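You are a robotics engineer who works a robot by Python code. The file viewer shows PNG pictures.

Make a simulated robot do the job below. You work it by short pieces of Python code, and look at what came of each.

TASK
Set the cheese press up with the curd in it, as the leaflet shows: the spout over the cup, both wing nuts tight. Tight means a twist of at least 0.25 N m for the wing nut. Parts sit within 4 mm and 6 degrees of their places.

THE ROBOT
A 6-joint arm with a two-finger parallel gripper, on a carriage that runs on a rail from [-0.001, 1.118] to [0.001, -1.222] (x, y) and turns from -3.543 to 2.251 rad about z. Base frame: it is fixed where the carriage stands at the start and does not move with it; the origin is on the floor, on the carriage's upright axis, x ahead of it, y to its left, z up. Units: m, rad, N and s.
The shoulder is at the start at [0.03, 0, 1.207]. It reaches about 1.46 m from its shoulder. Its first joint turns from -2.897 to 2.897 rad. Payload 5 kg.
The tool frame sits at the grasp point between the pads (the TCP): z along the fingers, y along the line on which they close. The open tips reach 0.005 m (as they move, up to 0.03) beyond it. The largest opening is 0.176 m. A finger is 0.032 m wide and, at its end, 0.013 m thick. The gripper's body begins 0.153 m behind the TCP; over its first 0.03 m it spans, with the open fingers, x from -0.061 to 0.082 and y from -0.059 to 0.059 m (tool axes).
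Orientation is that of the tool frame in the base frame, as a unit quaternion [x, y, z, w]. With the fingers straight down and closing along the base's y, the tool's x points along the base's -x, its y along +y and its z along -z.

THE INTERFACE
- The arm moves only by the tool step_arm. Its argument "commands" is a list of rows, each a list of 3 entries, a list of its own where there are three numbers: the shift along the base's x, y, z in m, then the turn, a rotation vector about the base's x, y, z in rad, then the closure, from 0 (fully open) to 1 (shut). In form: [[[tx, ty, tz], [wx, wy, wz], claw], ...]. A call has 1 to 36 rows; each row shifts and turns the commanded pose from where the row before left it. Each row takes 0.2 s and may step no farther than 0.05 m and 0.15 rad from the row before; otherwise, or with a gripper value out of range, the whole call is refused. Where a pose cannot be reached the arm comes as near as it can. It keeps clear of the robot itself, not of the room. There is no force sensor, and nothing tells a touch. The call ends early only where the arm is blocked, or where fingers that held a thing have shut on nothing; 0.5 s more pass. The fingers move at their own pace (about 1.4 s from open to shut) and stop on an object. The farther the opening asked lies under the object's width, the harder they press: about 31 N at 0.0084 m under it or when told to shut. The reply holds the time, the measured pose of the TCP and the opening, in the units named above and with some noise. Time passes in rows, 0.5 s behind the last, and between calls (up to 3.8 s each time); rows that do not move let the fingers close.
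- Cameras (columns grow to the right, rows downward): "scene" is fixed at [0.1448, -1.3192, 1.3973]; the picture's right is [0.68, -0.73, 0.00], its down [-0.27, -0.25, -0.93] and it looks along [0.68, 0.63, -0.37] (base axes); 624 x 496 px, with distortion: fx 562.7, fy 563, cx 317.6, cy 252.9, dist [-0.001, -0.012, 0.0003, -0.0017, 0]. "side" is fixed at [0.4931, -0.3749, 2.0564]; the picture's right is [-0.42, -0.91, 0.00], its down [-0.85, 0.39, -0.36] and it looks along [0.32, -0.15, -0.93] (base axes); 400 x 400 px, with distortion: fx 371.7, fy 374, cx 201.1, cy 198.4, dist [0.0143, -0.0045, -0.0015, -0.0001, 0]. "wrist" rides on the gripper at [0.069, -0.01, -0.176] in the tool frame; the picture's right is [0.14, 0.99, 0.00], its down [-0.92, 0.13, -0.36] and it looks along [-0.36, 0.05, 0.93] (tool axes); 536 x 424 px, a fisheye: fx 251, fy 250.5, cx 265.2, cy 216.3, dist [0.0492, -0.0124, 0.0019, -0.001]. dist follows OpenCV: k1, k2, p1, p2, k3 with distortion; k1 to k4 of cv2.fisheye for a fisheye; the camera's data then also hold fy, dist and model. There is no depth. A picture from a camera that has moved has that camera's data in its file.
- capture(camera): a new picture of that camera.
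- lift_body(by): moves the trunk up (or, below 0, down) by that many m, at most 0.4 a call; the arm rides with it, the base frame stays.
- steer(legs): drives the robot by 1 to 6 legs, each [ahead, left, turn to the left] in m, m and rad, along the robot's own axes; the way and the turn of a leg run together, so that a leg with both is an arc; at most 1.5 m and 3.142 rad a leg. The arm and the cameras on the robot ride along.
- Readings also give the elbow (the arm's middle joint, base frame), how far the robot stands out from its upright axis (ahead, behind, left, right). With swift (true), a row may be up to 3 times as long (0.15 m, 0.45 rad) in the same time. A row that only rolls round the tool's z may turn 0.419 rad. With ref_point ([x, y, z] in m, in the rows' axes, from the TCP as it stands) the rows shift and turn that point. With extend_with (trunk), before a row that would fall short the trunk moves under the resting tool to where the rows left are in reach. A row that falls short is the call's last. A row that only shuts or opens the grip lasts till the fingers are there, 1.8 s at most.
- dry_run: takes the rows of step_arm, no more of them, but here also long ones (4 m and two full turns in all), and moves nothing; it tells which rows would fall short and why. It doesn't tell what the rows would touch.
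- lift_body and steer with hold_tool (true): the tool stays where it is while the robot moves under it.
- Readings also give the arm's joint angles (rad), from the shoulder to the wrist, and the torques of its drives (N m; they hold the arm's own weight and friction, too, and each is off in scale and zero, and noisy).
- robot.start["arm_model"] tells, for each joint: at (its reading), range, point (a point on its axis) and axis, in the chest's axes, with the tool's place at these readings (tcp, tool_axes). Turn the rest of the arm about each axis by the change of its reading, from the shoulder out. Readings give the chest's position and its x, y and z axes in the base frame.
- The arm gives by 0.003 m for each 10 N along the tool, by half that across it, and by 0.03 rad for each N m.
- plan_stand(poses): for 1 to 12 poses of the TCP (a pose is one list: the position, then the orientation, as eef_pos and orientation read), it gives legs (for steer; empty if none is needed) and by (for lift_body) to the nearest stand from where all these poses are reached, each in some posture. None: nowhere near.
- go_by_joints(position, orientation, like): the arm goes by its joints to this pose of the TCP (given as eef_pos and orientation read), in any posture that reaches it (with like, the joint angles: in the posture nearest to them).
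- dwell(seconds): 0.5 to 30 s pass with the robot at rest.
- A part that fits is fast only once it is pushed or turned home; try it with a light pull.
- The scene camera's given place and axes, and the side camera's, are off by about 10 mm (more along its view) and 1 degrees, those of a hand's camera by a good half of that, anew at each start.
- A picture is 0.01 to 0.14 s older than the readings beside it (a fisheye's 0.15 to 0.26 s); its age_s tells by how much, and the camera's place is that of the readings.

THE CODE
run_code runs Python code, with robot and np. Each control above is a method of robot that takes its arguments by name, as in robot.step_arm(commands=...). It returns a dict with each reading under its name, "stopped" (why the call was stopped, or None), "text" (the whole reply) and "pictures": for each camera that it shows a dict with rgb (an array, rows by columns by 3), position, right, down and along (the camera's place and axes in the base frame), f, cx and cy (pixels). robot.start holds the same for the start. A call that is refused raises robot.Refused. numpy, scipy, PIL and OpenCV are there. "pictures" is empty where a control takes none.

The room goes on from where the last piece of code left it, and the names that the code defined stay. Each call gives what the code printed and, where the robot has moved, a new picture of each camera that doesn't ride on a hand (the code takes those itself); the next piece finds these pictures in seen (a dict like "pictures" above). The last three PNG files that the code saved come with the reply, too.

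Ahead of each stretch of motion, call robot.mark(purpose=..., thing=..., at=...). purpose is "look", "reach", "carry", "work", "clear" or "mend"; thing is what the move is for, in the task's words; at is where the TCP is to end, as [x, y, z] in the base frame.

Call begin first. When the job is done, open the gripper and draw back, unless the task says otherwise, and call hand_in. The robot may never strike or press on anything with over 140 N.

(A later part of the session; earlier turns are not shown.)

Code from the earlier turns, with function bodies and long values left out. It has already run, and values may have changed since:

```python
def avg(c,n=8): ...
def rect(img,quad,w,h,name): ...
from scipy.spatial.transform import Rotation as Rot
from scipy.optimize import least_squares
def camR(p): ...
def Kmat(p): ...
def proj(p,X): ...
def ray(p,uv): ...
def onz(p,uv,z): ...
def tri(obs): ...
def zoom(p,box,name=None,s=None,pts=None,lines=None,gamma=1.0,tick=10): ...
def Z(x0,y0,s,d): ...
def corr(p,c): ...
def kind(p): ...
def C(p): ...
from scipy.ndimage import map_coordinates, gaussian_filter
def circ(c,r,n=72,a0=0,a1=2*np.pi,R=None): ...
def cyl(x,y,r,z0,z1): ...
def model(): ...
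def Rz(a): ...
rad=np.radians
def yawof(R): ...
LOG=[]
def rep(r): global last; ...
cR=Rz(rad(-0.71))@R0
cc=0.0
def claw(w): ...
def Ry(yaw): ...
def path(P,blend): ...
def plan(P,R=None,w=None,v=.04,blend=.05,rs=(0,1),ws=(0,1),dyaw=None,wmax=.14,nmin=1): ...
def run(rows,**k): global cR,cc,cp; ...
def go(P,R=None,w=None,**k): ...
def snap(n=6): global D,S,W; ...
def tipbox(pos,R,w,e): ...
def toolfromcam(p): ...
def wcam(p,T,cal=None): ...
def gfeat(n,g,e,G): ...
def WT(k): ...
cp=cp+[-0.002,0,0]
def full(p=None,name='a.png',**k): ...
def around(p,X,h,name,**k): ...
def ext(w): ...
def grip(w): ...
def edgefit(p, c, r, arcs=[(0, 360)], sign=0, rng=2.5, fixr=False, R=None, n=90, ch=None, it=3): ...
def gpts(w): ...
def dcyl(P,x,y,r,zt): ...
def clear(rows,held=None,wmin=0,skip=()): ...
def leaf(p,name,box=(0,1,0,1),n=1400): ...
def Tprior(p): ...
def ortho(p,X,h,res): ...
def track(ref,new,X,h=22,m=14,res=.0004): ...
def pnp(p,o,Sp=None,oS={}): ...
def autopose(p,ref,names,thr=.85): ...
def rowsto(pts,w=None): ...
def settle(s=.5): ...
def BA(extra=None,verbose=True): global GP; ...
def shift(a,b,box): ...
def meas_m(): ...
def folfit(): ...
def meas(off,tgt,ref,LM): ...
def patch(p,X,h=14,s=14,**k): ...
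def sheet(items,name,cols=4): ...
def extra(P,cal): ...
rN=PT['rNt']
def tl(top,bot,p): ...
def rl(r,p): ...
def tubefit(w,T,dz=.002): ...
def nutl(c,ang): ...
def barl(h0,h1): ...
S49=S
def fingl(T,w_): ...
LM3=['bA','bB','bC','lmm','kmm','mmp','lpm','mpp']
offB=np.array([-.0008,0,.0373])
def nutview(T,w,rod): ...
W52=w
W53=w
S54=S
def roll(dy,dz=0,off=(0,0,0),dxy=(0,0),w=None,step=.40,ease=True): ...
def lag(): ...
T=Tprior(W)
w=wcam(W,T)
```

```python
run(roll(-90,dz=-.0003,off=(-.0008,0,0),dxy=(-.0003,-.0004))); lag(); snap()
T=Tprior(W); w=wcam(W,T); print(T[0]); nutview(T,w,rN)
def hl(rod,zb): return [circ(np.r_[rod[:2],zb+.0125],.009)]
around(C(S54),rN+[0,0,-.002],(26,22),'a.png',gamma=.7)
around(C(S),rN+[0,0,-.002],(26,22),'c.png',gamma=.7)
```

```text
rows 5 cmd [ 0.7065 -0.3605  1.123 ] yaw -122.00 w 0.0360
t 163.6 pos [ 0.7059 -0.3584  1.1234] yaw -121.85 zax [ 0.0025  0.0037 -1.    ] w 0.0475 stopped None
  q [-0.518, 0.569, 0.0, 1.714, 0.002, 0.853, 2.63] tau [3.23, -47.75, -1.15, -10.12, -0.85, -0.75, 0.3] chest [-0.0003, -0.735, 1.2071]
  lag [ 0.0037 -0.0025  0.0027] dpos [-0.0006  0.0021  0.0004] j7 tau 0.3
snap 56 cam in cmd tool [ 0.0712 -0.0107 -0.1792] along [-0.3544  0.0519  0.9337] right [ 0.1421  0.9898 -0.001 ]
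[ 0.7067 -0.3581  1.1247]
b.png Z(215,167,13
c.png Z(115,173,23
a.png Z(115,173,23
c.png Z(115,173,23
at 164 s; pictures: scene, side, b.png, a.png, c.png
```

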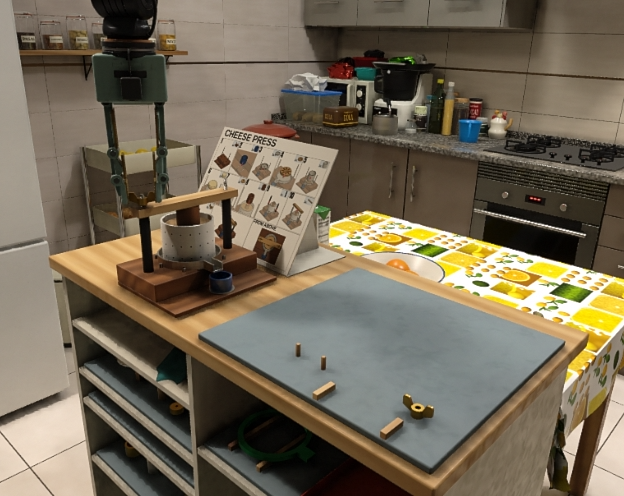

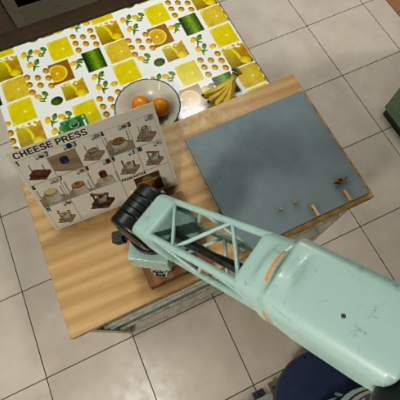

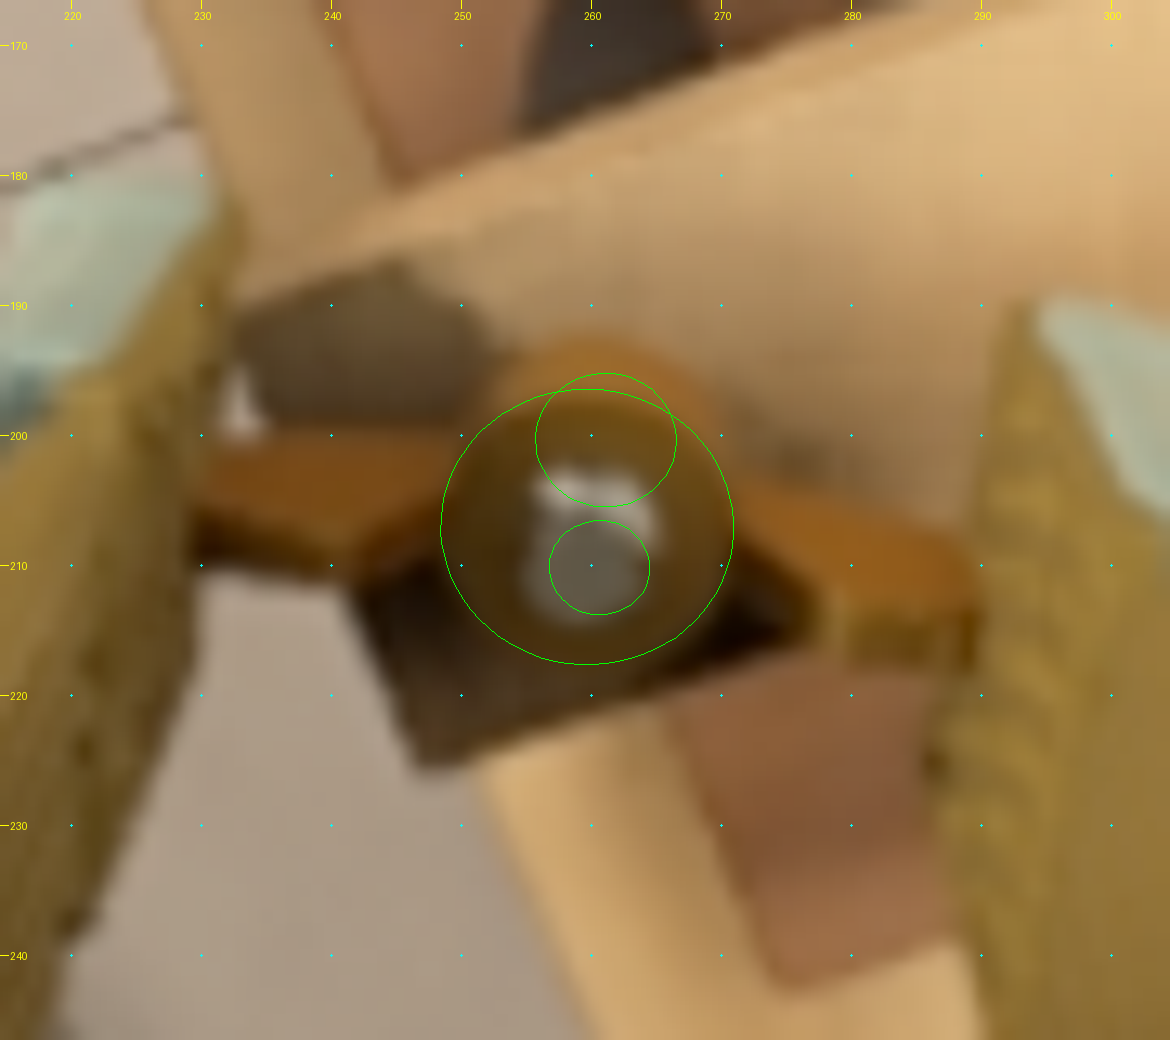

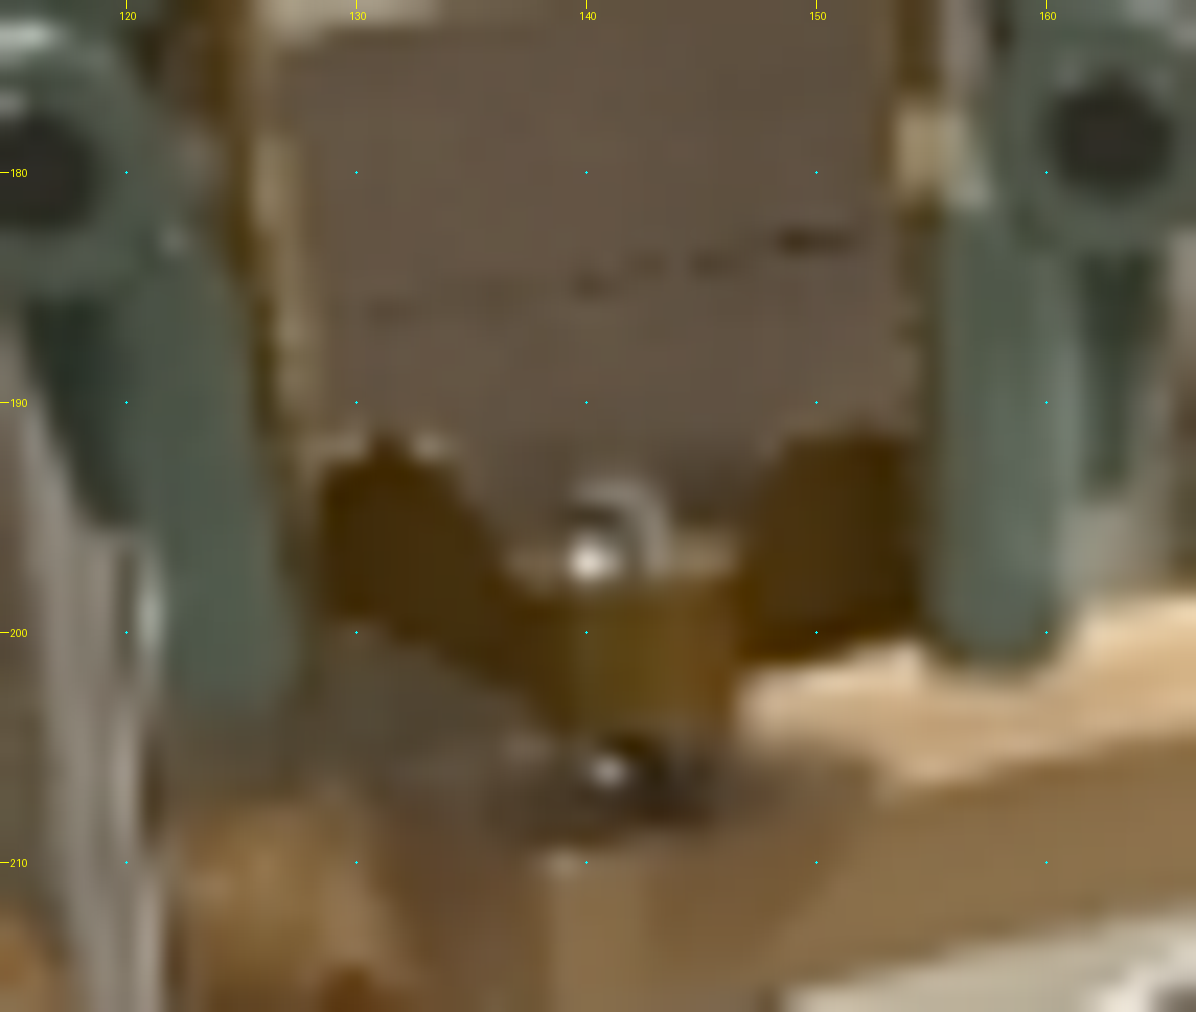

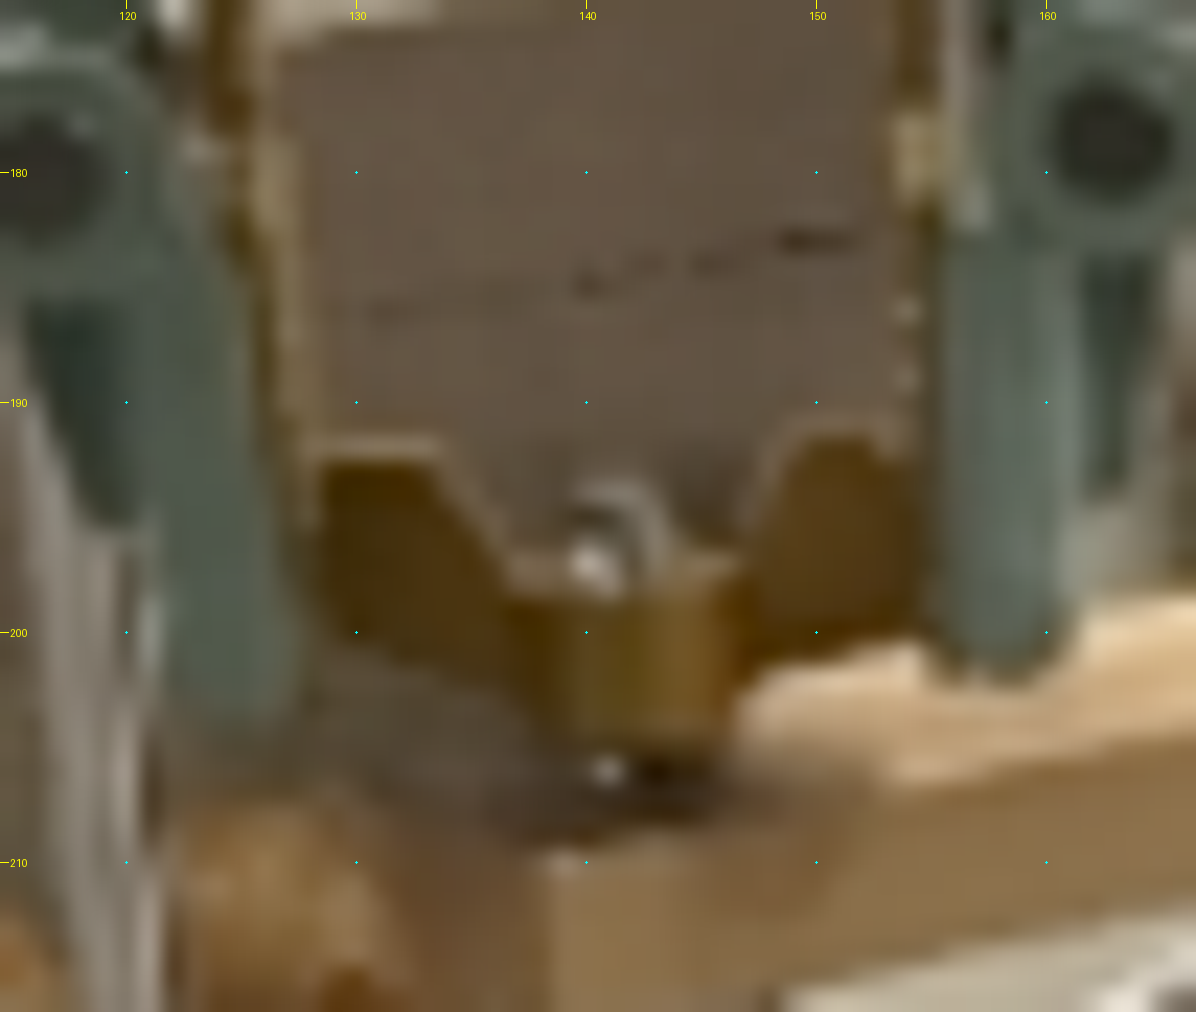

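```python
r=robot.capture(camera='scene'); print({k:v for k,v in r.items() if k not in('pictures',)})
def shift(A,B,box):
    x0,y0,x1,y1=box; a=A['rgb'].astype(float); b=B['rgb'].astype(float)
    Y,X=np.mgrid[y0:y1,x0:x1]
    def f(v): return np.concatenate([(map_coordinates(b[...,k],[Y+v[1]/2,X+v[0]/2],order=3)*v[2]+v[3]-map_coordinates(a[...,k],[Y-v[1]/2,X-v[0]/2],order=3)).ravel() for k in (2,)])
    return least_squares(f,[0,0,1,0],loss='soft_l1',f_scale=4).x[:2]
for bx in [(128,189,137,198),(146,188,154,197),(146,199,154,204),(154,196,162,205)]: print(bx,shift(S54,S,bx))
print('px per mm',(proj(C(S),rN-[0,0,.01])-proj(C(S),rN))/10)
for z in (1.081,1.0863): print(z,proj(C(S),circ(np.r_[rN[:2],z],.009))[:,1].max(),proj(C(S),circ(np.r_[rN[:2],z],.0045))[:,1].max())
print(S['rgb'][201:210,138:148,0].astype(int)); print(S54['rgb'][201:210,138:148,0].astype(int)); print(S49['rgb'][201:210,138:148,0].astype(int))
S56=S
```

```text
{'stopped': None, 'text': 'taken', 'taken': ''}
(128, 189, 137, 198) [-0.4338  0.146 ]
(146, 188, 154, 197) [0.2529 0.6147]
(146, 199, 154, 204) [ 0.1546 -0.0445]
(154, 196, 162, 205) [0.0925 0.1709]
px per mm [[0.0454 0.5104]]
1.081 207.95086316049515 207.28113829126283
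1.0863 205.2578446779568 204.59746297211146
[[ 38  46  56  57  57  68  79  76  63  45]
 [ 38  46  56  56  58  68  77  76  65  61]
 [ 38  45  56  57  59  68  77  75  70 117]
 [ 39  43  54  54  58  67  75  72  75 120]
 [ 39  40  43  45  41  43  46  50  65  97]
 [ 43  40  51  86  33  18  27  32  53  74]
 [ 40  37  34  36  30  26  29  35  44  57]
 [ 40  38  39  36  34  32  33  41  55  62]
 [ 44  47  44  55  68  79  73  72  75  80]]
[[ 41  45  55  57  59  65  69  67  65  51]
 [ 40  44  53  55  58  65  69  68  66  92]
 [ 42  42  51  54  58  65  70  68  70 130]
 [ 49  42  50  51  56  63  70  66  70 120]
 [ 70  53  58  41  28  38  55  54  65  93]
 [ 54  46  61 110  43  24  39  38  54  67]
 [ 44  42  37  42  32  27  32  41  52  58]
 [ 45  44  45  40  37  33  36  42  57  64]
 [ 49  52  49  54  63  67  64  64  72  77]]
[[ 50  52 141 156  63  91  62  48  49  52]
 [ 50  50 125 150  67  81  83  71  80 107]
 [ 54  69 134 158  85 114 158 190 216 221]
 [134 152 173 218 113 126 174 201 204 204]
 [208 203 197 240 131 120 162 185 188 190]
 [202 190 154 246 160 118 130 152 186 192]
 [194 189 165 163 144 157 180 188 193 195]
 [202 201 199 194 189 191 195 187 176 164]
 [211 209 205 186 165 148 141 131 121 110]]
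at 164 s; pictures: none, as the robot has not moved
```

```python
def regrip(dxy=(0,0),dz=.0008,wo=.058,wc=.042):
    return grip(wo)+roll(180,dz=dz,dxy=dxy,w=wo)+grip(wc)
rows=regrip(dxy=(-.0006,-.0004))+roll(-180,dz=-.0012,w=.042)
print(len(rows)); run(rows); lag(); snap()
T=Tprior(W); w=wcam(W,T); print(T[0]); nutview(T,w,rN)
around(C(S),rN+[0,0,-.002],(26,22),'c.png',gamma=.7)
BX=[(129,189,137,199),(146,188,153,198),(146,199,154,205)]
for bx in BX: print(bx,shift(S56,S,bx),shift(S54,S,bx))
```

```text
20
rows 20 cmd [ 0.7059 -0.3609  1.1226] yaw -122.00 w 0.0420
t 169.9 pos [ 0.7072 -0.3602  1.1209] yaw -122.10 zax [-0.0033 -0.0064 -1.    ] w 0.0475 stopped None
  q [-0.52, 0.574, 0.0, 1.712, -0.005, 0.862, 2.644] tau [3.11, -57.28, -3.39, -17.72, 1.49, -2.94, 0.07] chest [0.0003, -0.7335, 1.2065]
  lag [-0.0064  0.0033 -0.0018] dpos [ 0.0013  0.0007 -0.0017] j7 tau 0.07
snap 57 cam in cmd tool [ 0.0727 -0.0084 -0.173 ] along [-0.3661  0.0499  0.9293] right [0.1355 0.9907 0.0002]
[ 0.7076 -0.3599  1.1205]
b.png Z(215,167,13
c.png Z(115,173,23
c.png Z(115,173,23
(129, 189, 137, 199) [-0.1351 -0.3339] [-0.5038  0.0522]
(146, 188, 153, 198) [-0.0251  0.0561] [-0.055   0.6725]
(146, 199, 154, 205) [ 0.2993 -0.0237] [ 0.2924 -0.0493]
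at 170 s; pictures: scene, side, b.png, c.png
```

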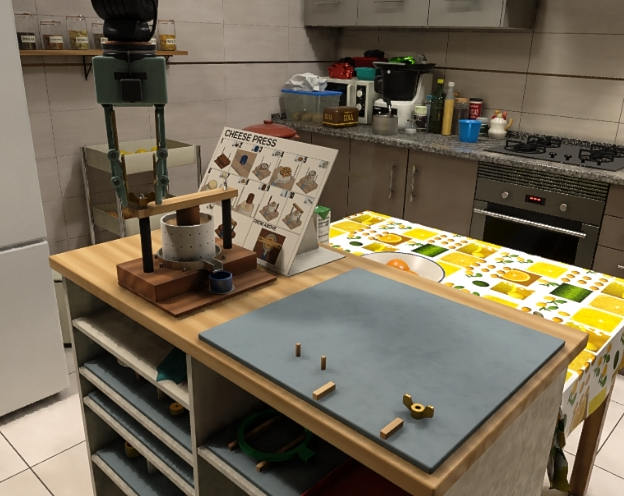

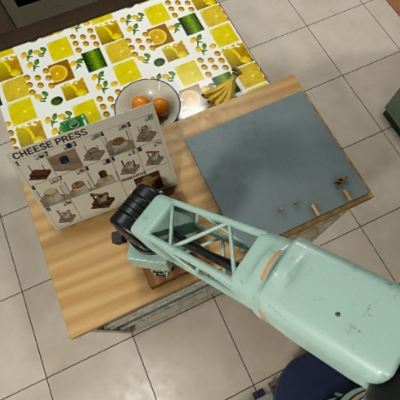

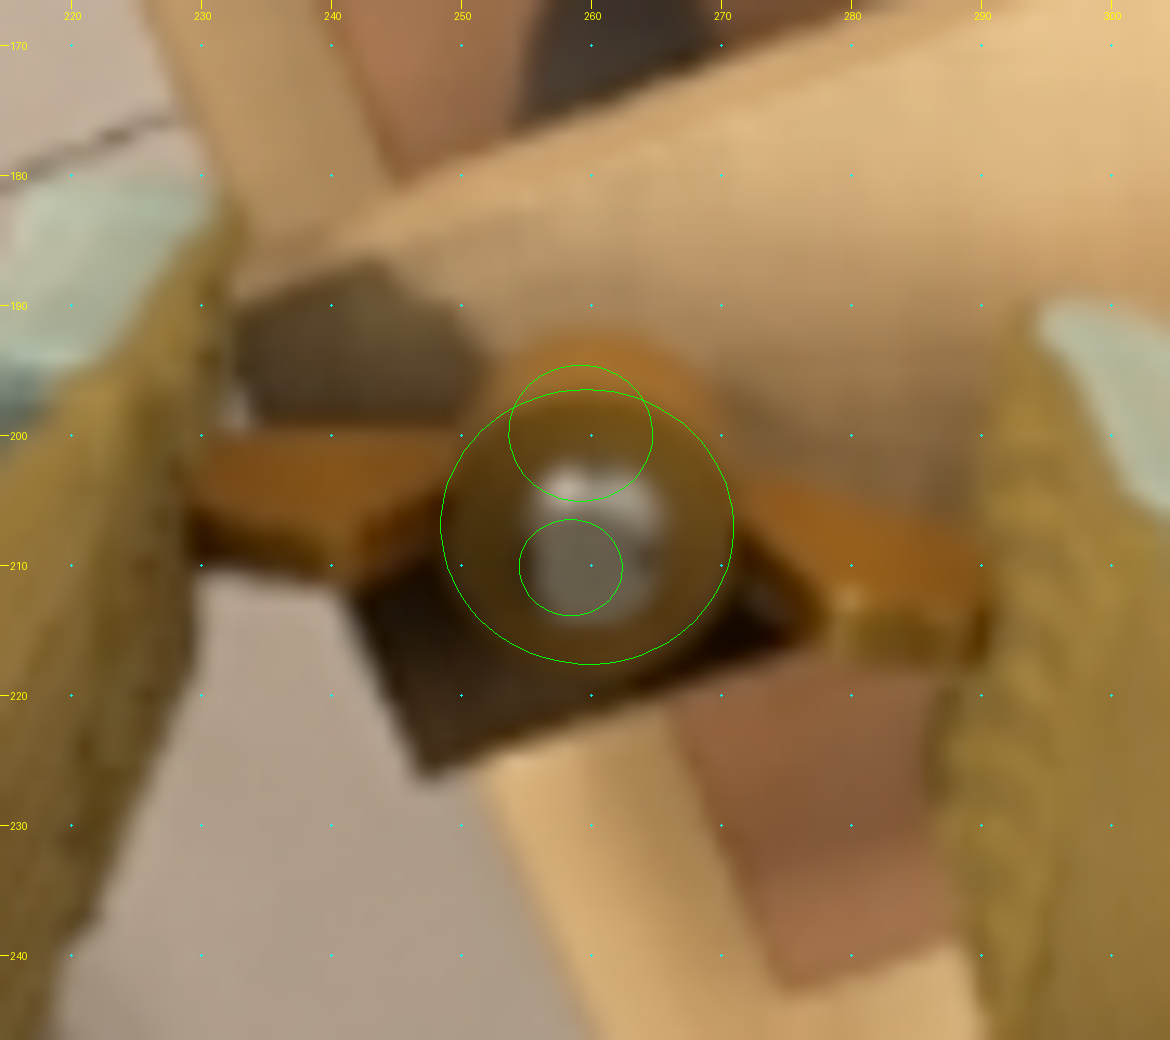

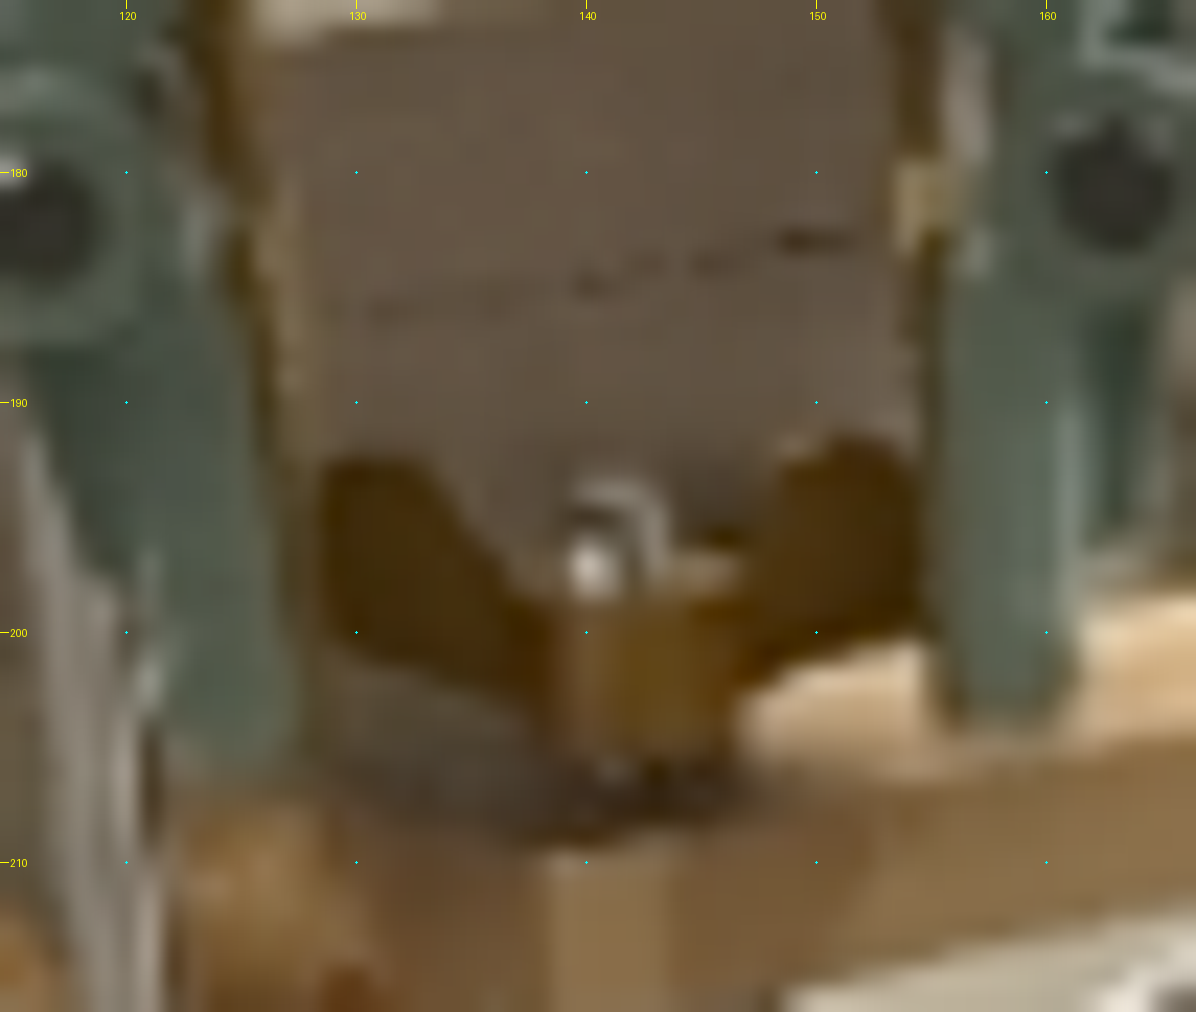

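```python
S57=S; SS=[S54,S56,S57]
def prof(Sx): 
    a=Sx['rgb'].astype(float); br=a[...,0]-a[...,2]*1.4
    return br[194:210,139:146].mean(1).round().astype(int)
for k in range(2):
    run(regrip(dxy=(-.0004,-.0007) if k==0 else (0,0))+roll(-180,dz=-.0011,w=.042)); l=lag(); snap(); SS.append(S)
    if l>.01 or last['grip_width']<.046: break
for s_ in SS: print(prof(s_))
T=Tprior(W); w=wcam(W,T); print(T[0]); nutview(T,w,rN)
around(C(S),rN+[0,0,-.002],(26,22),'c.png',gamma=.7)
```

```text
rows 20 cmd [ 0.7055 -0.3616  1.1223] yaw -122.00 w 0.0420
t 176.0 pos [ 0.7077 -0.3597  1.1214] yaw -121.75 zax [ 0.0006  0.0072 -1.    ] w 0.0475 stopped None
  q [-0.517, 0.572, 0.0, 1.717, 0.007, 0.85, 2.625] tau [5.48, -52.79, -2.61, -14.31, -1.56, -1.42, -0.02] chest [0.0002, -0.7336, 1.2066]
  lag [ 0.0072 -0.0006  0.0044] dpos [ 0.0022  0.0019 -0.0009] j7 tau -0.02
snap 58 cam in cmd tool [ 0.0721 -0.0095 -0.174 ] along [-0.3539  0.0472  0.9341] right [0.1401 0.9901 0.0031]
rows 20 cmd [ 0.7055 -0.3616  1.122 ] yaw -122.00 w 0.0420
t 182.4 pos [ 0.7084 -0.3587  1.1209] yaw -122.36 zax [-0.001   0.0018 -1.    ] w 0.0475 stopped None
  q [-0.518, 0.572, 0.0, 1.716, 0.003, 0.855, 2.639] tau [7.01, -52.73, -0.71, -13.4, -1.61, 0.01, 0.22] chest [0.0004, -0.7333, 1.2065]
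  lag [ 0.0017  0.001  -0.0063] dpos [ 0.0029  0.0029 -0.0011] j7 tau 0.22
snap 59 cam in cmd tool [ 0.0719 -0.0079 -0.1753] along [-0.359   0.0463  0.9322] right [0.1303 0.9915 0.001 ]
[ 6 13  9  5 33 46 48 48 48 46 36 25 11 16 22 28]
[ 6 12 12 11 27 43 47 48 48 46 38 30 16 16 23 28]
[ 5 10  9  5 21 40 46 48 47 46 41 31 21 17 22 28]
[ 6 10 10  8 18 36 46 48 48 48 44 35 25 20 24 29]
[ 6 10 11 11 17 31 45 49 49 48 46 39 28 25 26 30]
[ 0.7081 -0.3593  1.1211]
b.png Z(215,167,13
c.png Z(115,173,23
c.png Z(115,173,23
at 182 s; pictures: scene, side, b.png, c.png
```

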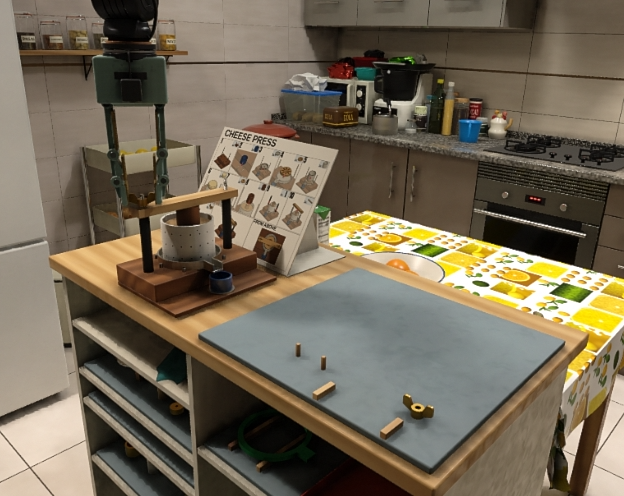

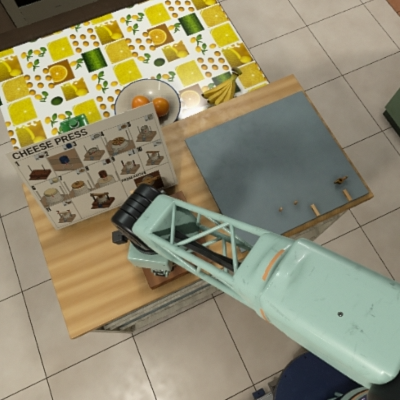

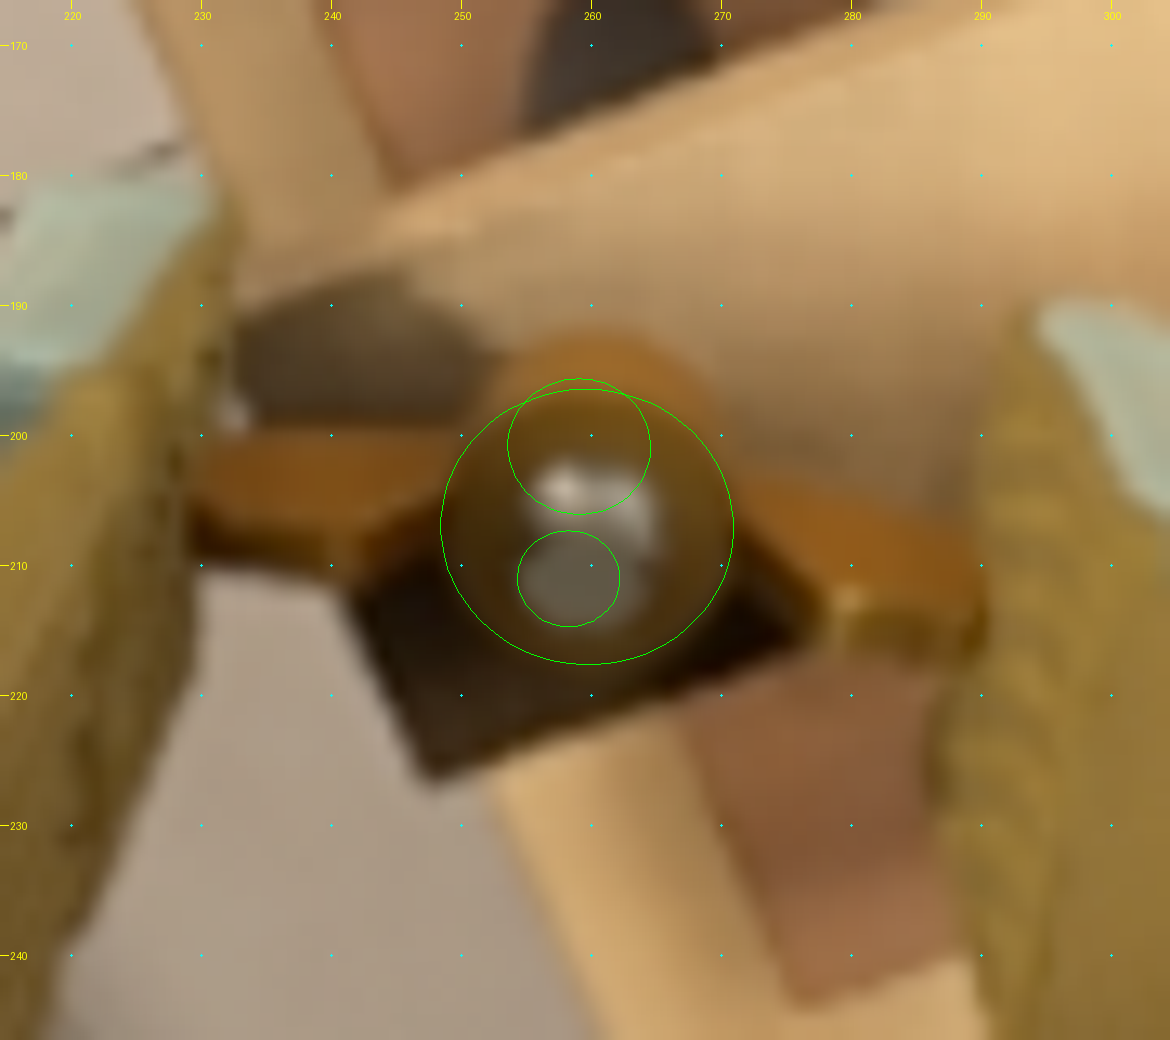

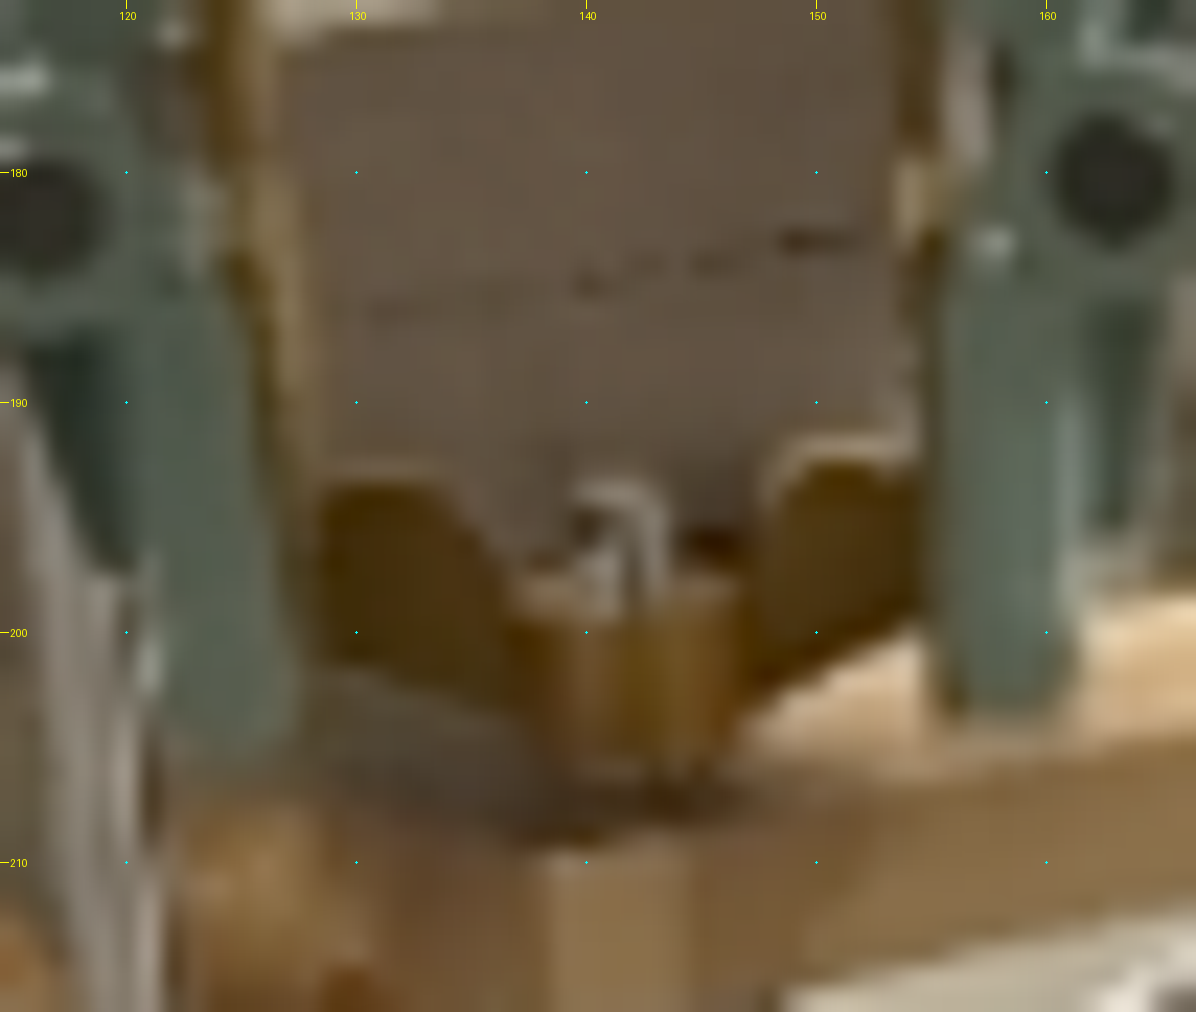

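```python
def edge(Sx,cols=(139,146),r0=195):
    a=Sx['rgb'].astype(float); b=(a[...,0]-a[...,2]*1.4)[r0:r0+10,cols[0]:cols[1]].mean(1); i=np.argmax(b>28); return r0+i-1+(28-b[i-1])/(b[i]-b[i-1])
print([round(edge(s_),2) for s_ in SS])
for k in range(3):
    run(regrip(dxy=(.0003,.0004) if k==0 else (0,0))+roll(-180,dz=-.0009,w=.042)); l=lag(); snap(); SS.append(S); print('edge',edge(S),prof(S))
    if l>.011 or last['grip_width']<.0465 or last['joint torques'][6]>.65 or edge(S)>200.2: break
T=Tprior(W); w=wcam(W,T); print(T[0]); nutview(T,w,rN)
around(C(S),rN+[0,0,-.002],(26,22),'c.png',gamma=.7)
```

```text
[np.float64(197.81), np.float64(198.08), np.float64(198.38), np.float64(198.58), np.float64(198.8)]
rows 20 cmd [ 0.7058 -0.3612  1.1219] yaw -122.00 w 0.0420
t 188.5 pos [ 0.7087 -0.3583  1.1205] yaw -121.95 zax [ 0.0023  0.0082 -1.    ] w 0.0475 stopped None
  q [-0.517, 0.571, 0.0, 1.721, 0.007, 0.845, 2.627] tau [5.41, -55.75, -3.06, -11.5, -1.04, -0.64, 0.22] chest [0.0002, -0.7335, 1.2065]
  lag [ 0.0082 -0.0023  0.0009] dpos [ 0.0029  0.0029 -0.0014] j7 tau 0.22
snap 60 cam in cmd tool [ 0.0715 -0.0091 -0.1746] along [-0.3519  0.0476  0.9348] right [0.1372 0.9905 0.0012]
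edge 199.154296875 [ 6  9  7  9 14 26 40 46 48 47 46 42 33 28 28 31]
rows 20 cmd [ 0.7058 -0.3612  1.1218] yaw -122.00 w 0.0420
t 194.6 pos [ 0.7075 -0.358   1.1204] yaw -121.95 zax [ 0.0043  0.0047 -1.    ] w 0.048 stopped None
  q [-0.518, 0.571, 0.0, 1.721, 0.003, 0.846, 2.628] tau [2.99, -57.2, -1.09, -11.97, -0.29, -0.06, 0.12] chest [0.0004, -0.7335, 1.2066]
  lag [ 0.0047 -0.0043  0.0009] dpos [ 0.0017  0.0032 -0.0014] j7 tau 0.12
snap 61 cam in cmd tool [ 0.0699 -0.0088 -0.1751] along [-0.3539  0.0509  0.9339] right [ 0.1404  0.9901 -0.0007]
edge 199.29540481400437 [ 5  8  6  6 15 24 37 45 47 47 45 42 36 29 29 31]
rows 20 cmd [ 0.7058 -0.3612  1.1217] yaw -122.00 w 0.0420
t 200.9 pos [ 0.7075 -0.3579  1.1199] yaw -122.51 zax [ 0.0043  0.0046 -1.    ] w 0.048 stopped None
  q [-0.518, 0.571, 0.0, 1.721, 0.003, 0.843, 2.639] tau [4.44, -52.74, -0.84, -14.02, -1.37, -0.05, 0.86] chest [-0.0, -0.7336, 1.2066]
  lag [ 0.0047 -0.0043 -0.009 ] dpos [ 0.0017  0.0033 -0.0018] j7 tau 0.86
snap 62 cam in cmd tool [ 0.0701 -0.0102 -0.1753] along [-0.3509  0.0474  0.9353] right [ 0.1293  0.9916 -0.0018]
edge 199.4529702970297 [ 6  9  8  9 17 23 34 45 47 47 45 43 40 34 33 34]
[ 0.7069 -0.3582  1.1202]
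b.png Z(215,167,13
c.png Z(115,173,23
c.png Z(115,173,23
at 201 s; pictures: scene, side, b.png, c.png
```

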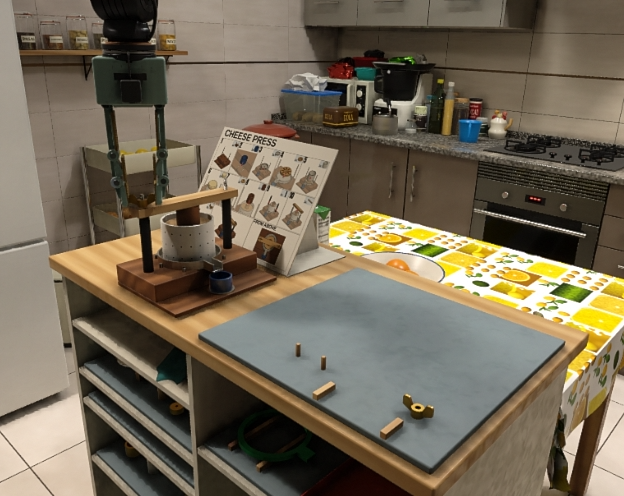

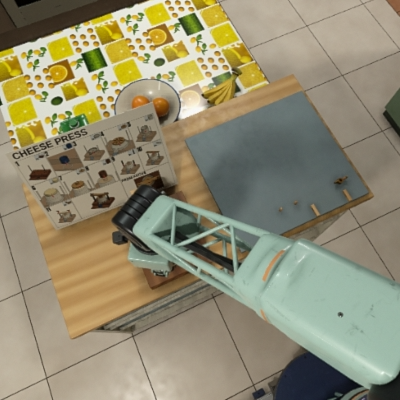

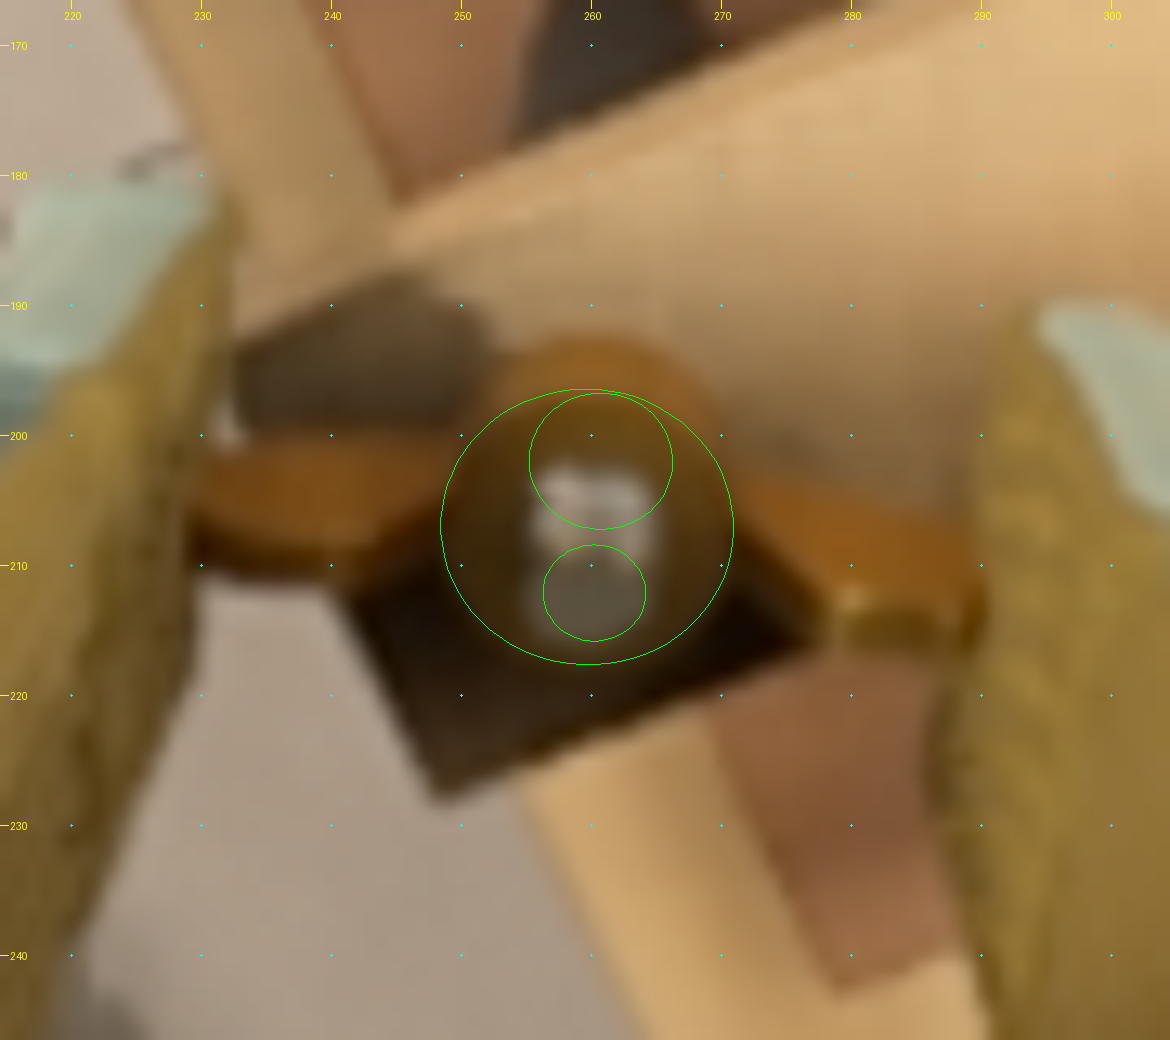

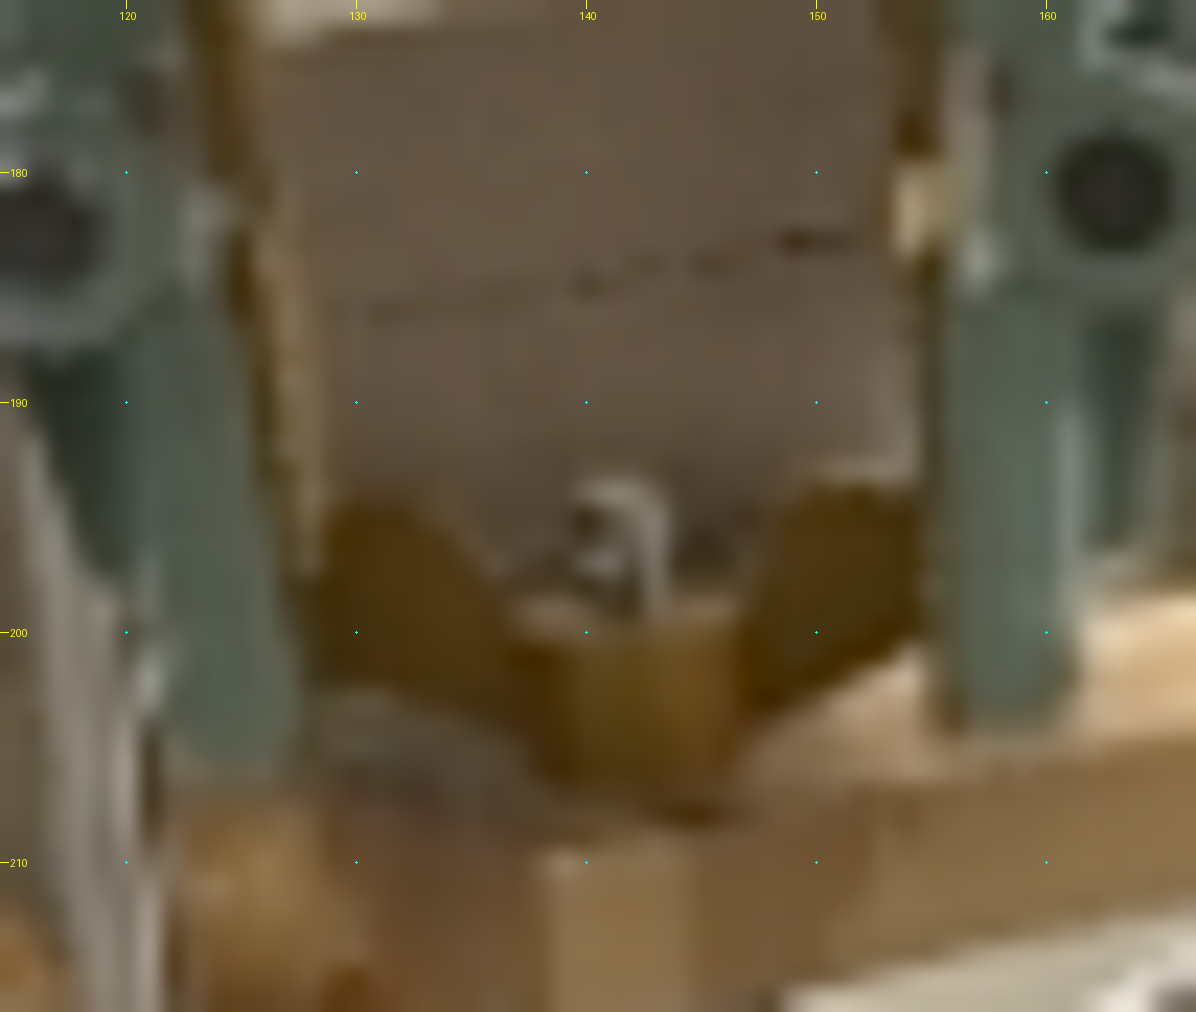

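```python
for k in range(2): settle(); lag()
t7=np.array([l_['joint torques'][6] for l_ in LOG]); print(t7.mean(),t7.std(),np.sort(t7)[-8:],np.sort(t7)[:8],len(t7))
```

```text
t 201.4 pos [ 0.7076 -0.3579  1.1199] yaw -122.36 zax [ 0.0008  0.0027 -1.    ] w 0.048 stopped None
  q [-0.518, 0.572, 0.0, 1.719, 0.003, 0.848, 2.641] tau [6.08, -55.67, -3.89, -11.62, -1.18, -0.35, 0.6] chest [0.0003, -0.7334, 1.2065]
  lag [ 0.0027 -0.0008 -0.0063] dpos [ 0.0018  0.0033 -0.0018] j7 tau 0.6
t 201.9 pos [ 0.7076 -0.3579  1.1199] yaw -122.36 zax [ 0.0008  0.0027 -1.    ] w 0.048 stopped None
  q [-0.518, 0.572, 0.0, 1.719, 0.002, 0.848, 2.641] tau [6.75, -54.26, -3.93, -11.58, -0.83, -0.33, 0.19] chest [0.0003, -0.7334, 1.2065]
  lag [ 0.0027 -0.0008 -0.0063] dpos [ 0.0018  0.0033 -0.0018] j7 tau 0.19
0.26106796116504855 0.1757641437160364 [0.49 0.51 0.52 0.52 0.58 0.59 0.6  0.86] [-0.18 -0.13 -0.1  -0.08 -0.06 -0.04 -0.02 -0.02] 103
at 202 s; pictures: scene, side
```

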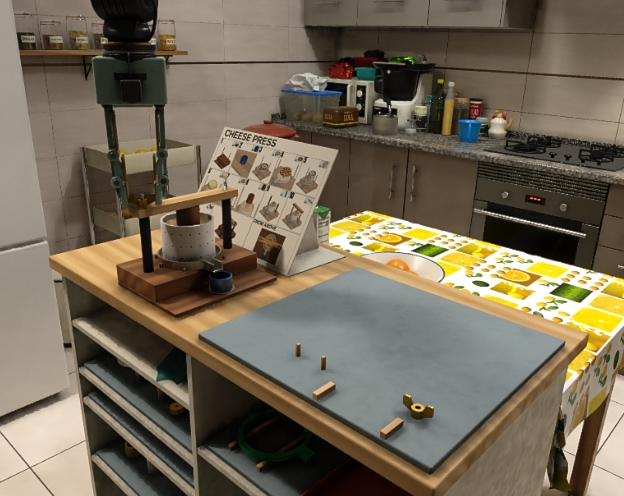

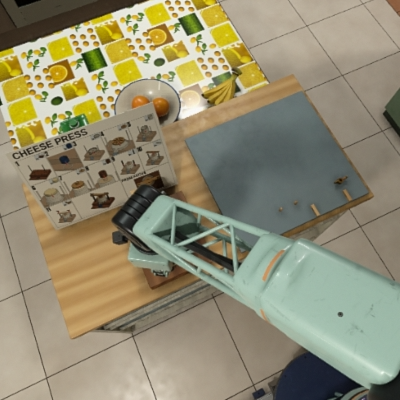

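```python
def feel(n=6,stepdeg=30,first=[],w=.042):
    for k in range(n):
        run((first if k==0 else [])+roll(-stepdeg,dz=-.0008*stepdeg/180,w=w,ease=False)); l=lag()
        if l>.010 or last['grip_width']<.0465 or last['joint torques'][6]>.7: return True
    return False
print(feel(first=regrip()))
snap(); SS.append(S); print('edge',edge(S),prof(S))
T=Tprior(W); w=wcam(W,T); print(T[0]); nutview(T,w,rN)
around(C(S),rN+[0,0,-.002],(26,22),'c.png',gamma=.7)
```

```text
rows 13 cmd [ 0.7058 -0.3612  1.1224] yaw 28.00 w 0.0420
t 206.3 pos [ 0.7078 -0.358   1.1207] yaw 28.24 zax [ 0.0019  0.0005 -1.    ] w 0.048 stopped None
  q [-0.52, 0.571, 0.0, 1.717, -0.002, 0.848, 0.016] tau [4.33, -54.25, -2.08, -13.03, -0.24, -0.03, 0.09] chest [0.0003, -0.7336, 1.2065]
  lag [ 0.0005 -0.0019  0.0042] dpos [ 0.002   0.0032 -0.0017] j7 tau 0.09
rows 2 cmd [ 0.7058 -0.3612  1.1222] yaw -2.00 w 0.0420
t 207.1 pos [ 0.7079 -0.3582  1.1206] yaw -1.83 zax [-0.    -0.002 -1.   ] w 0.048 stopped None
  q [-0.518, 0.572, 0.0, 1.714, -0.002, 0.855, 0.539] tau [3.83, -56.39, -3.09, -12.31, 0.2, 0.4, 0.41] chest [0.0004, -0.7335, 1.2065]
  lag [-0.002   0.      0.0029] dpos [ 0.0021  0.003  -0.0016] j7 tau 0.41
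rows 2 cmd [ 0.7058 -0.3612  1.1221] yaw -32.00 w 0.0420
t 207.9 pos [ 0.7078 -0.3585  1.1205] yaw -31.94 zax [ 0.0014 -0.0025 -1.    ] w 0.048 stopped None
  q [-0.518, 0.572, 0.0, 1.716, -0.002, 0.853, 1.066] tau [4.58, -54.34, -3.22, -10.86, -0.14, 0.11, 0.08] chest [0.0004, -0.7335, 1.2065]
  lag [-0.0025 -0.0014  0.0011] dpos [ 0.002   0.0027 -0.0016] j7 tau 0.08
rows 2 cmd [ 0.7058 -0.3612  1.122 ] yaw -62.00 w 0.0420
t 208.7 pos [ 0.7078 -0.359   1.1201] yaw -61.75 zax [-0.001  -0.0017 -1.    ] w 0.048 stopped None
  q [-0.518, 0.572, 0.0, 1.716, -0.002, 0.853, 1.585] tau [5.95, -55.08, -3.43, -11.43, 0.12, 0.61, 0.17] chest [0.0004, -0.7335, 1.2065]
  lag [-0.0017  0.001   0.0044] dpos [ 0.002   0.0022 -0.0019] j7 tau 0.17
rows 2 cmd [ 0.7058 -0.3612  1.1218] yaw -92.00 w 0.0420
t 209.5 pos [ 0.7076 -0.3591  1.12  ] yaw -91.94 zax [ 0.  0. -1.] w 0.048 stopped None
  q [-0.518, 0.572, 0.0, 1.716, 0.0, 0.855, 2.114] tau [3.45, -54.22, -1.91, -11.67, -0.17, -0.56, 0.61] chest [0.0003, -0.7336, 1.2065]
  lag [0.    0.    0.001] dpos [ 0.0018  0.0021 -0.0018] j7 tau 0.61
rows 2 cmd [ 0.7058 -0.3612  1.1217] yaw -122.00 w 0.0420
t 210.3 pos [ 0.7073 -0.359   1.1199] yaw -122.10 zax [-0.0018 -0.001  -1.    ] w 0.048 stopped None
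  q [-0.518, 0.572, 0.0, 1.716, 0.0, 0.855, 2.637] tau [3.8, -52.46, -2.57, -11.54, -0.17, -0.86, 0.08] chest [0.0003, -0.7336, 1.2065]
  lag [-0.001   0.0017 -0.0018] dpos [ 0.0015  0.0022 -0.0018] j7 tau 0.08
False
snap 63 cam in cmd tool [ 0.0709 -0.0092 -0.1751] along [-0.3586  0.0484  0.9322] right [0.1347 0.9909 0.0004]
edge 199.9624217118998 [ 5  7  4  1 12 15 29 43 47 47 45 43 40 36 32 33]
[ 0.7071 -0.3594  1.1204]
b.png Z(215,167,13
c.png Z(115,173,23
c.png Z(115,173,23
at 210 s; pictures: scene, side, b.png, c.png
```

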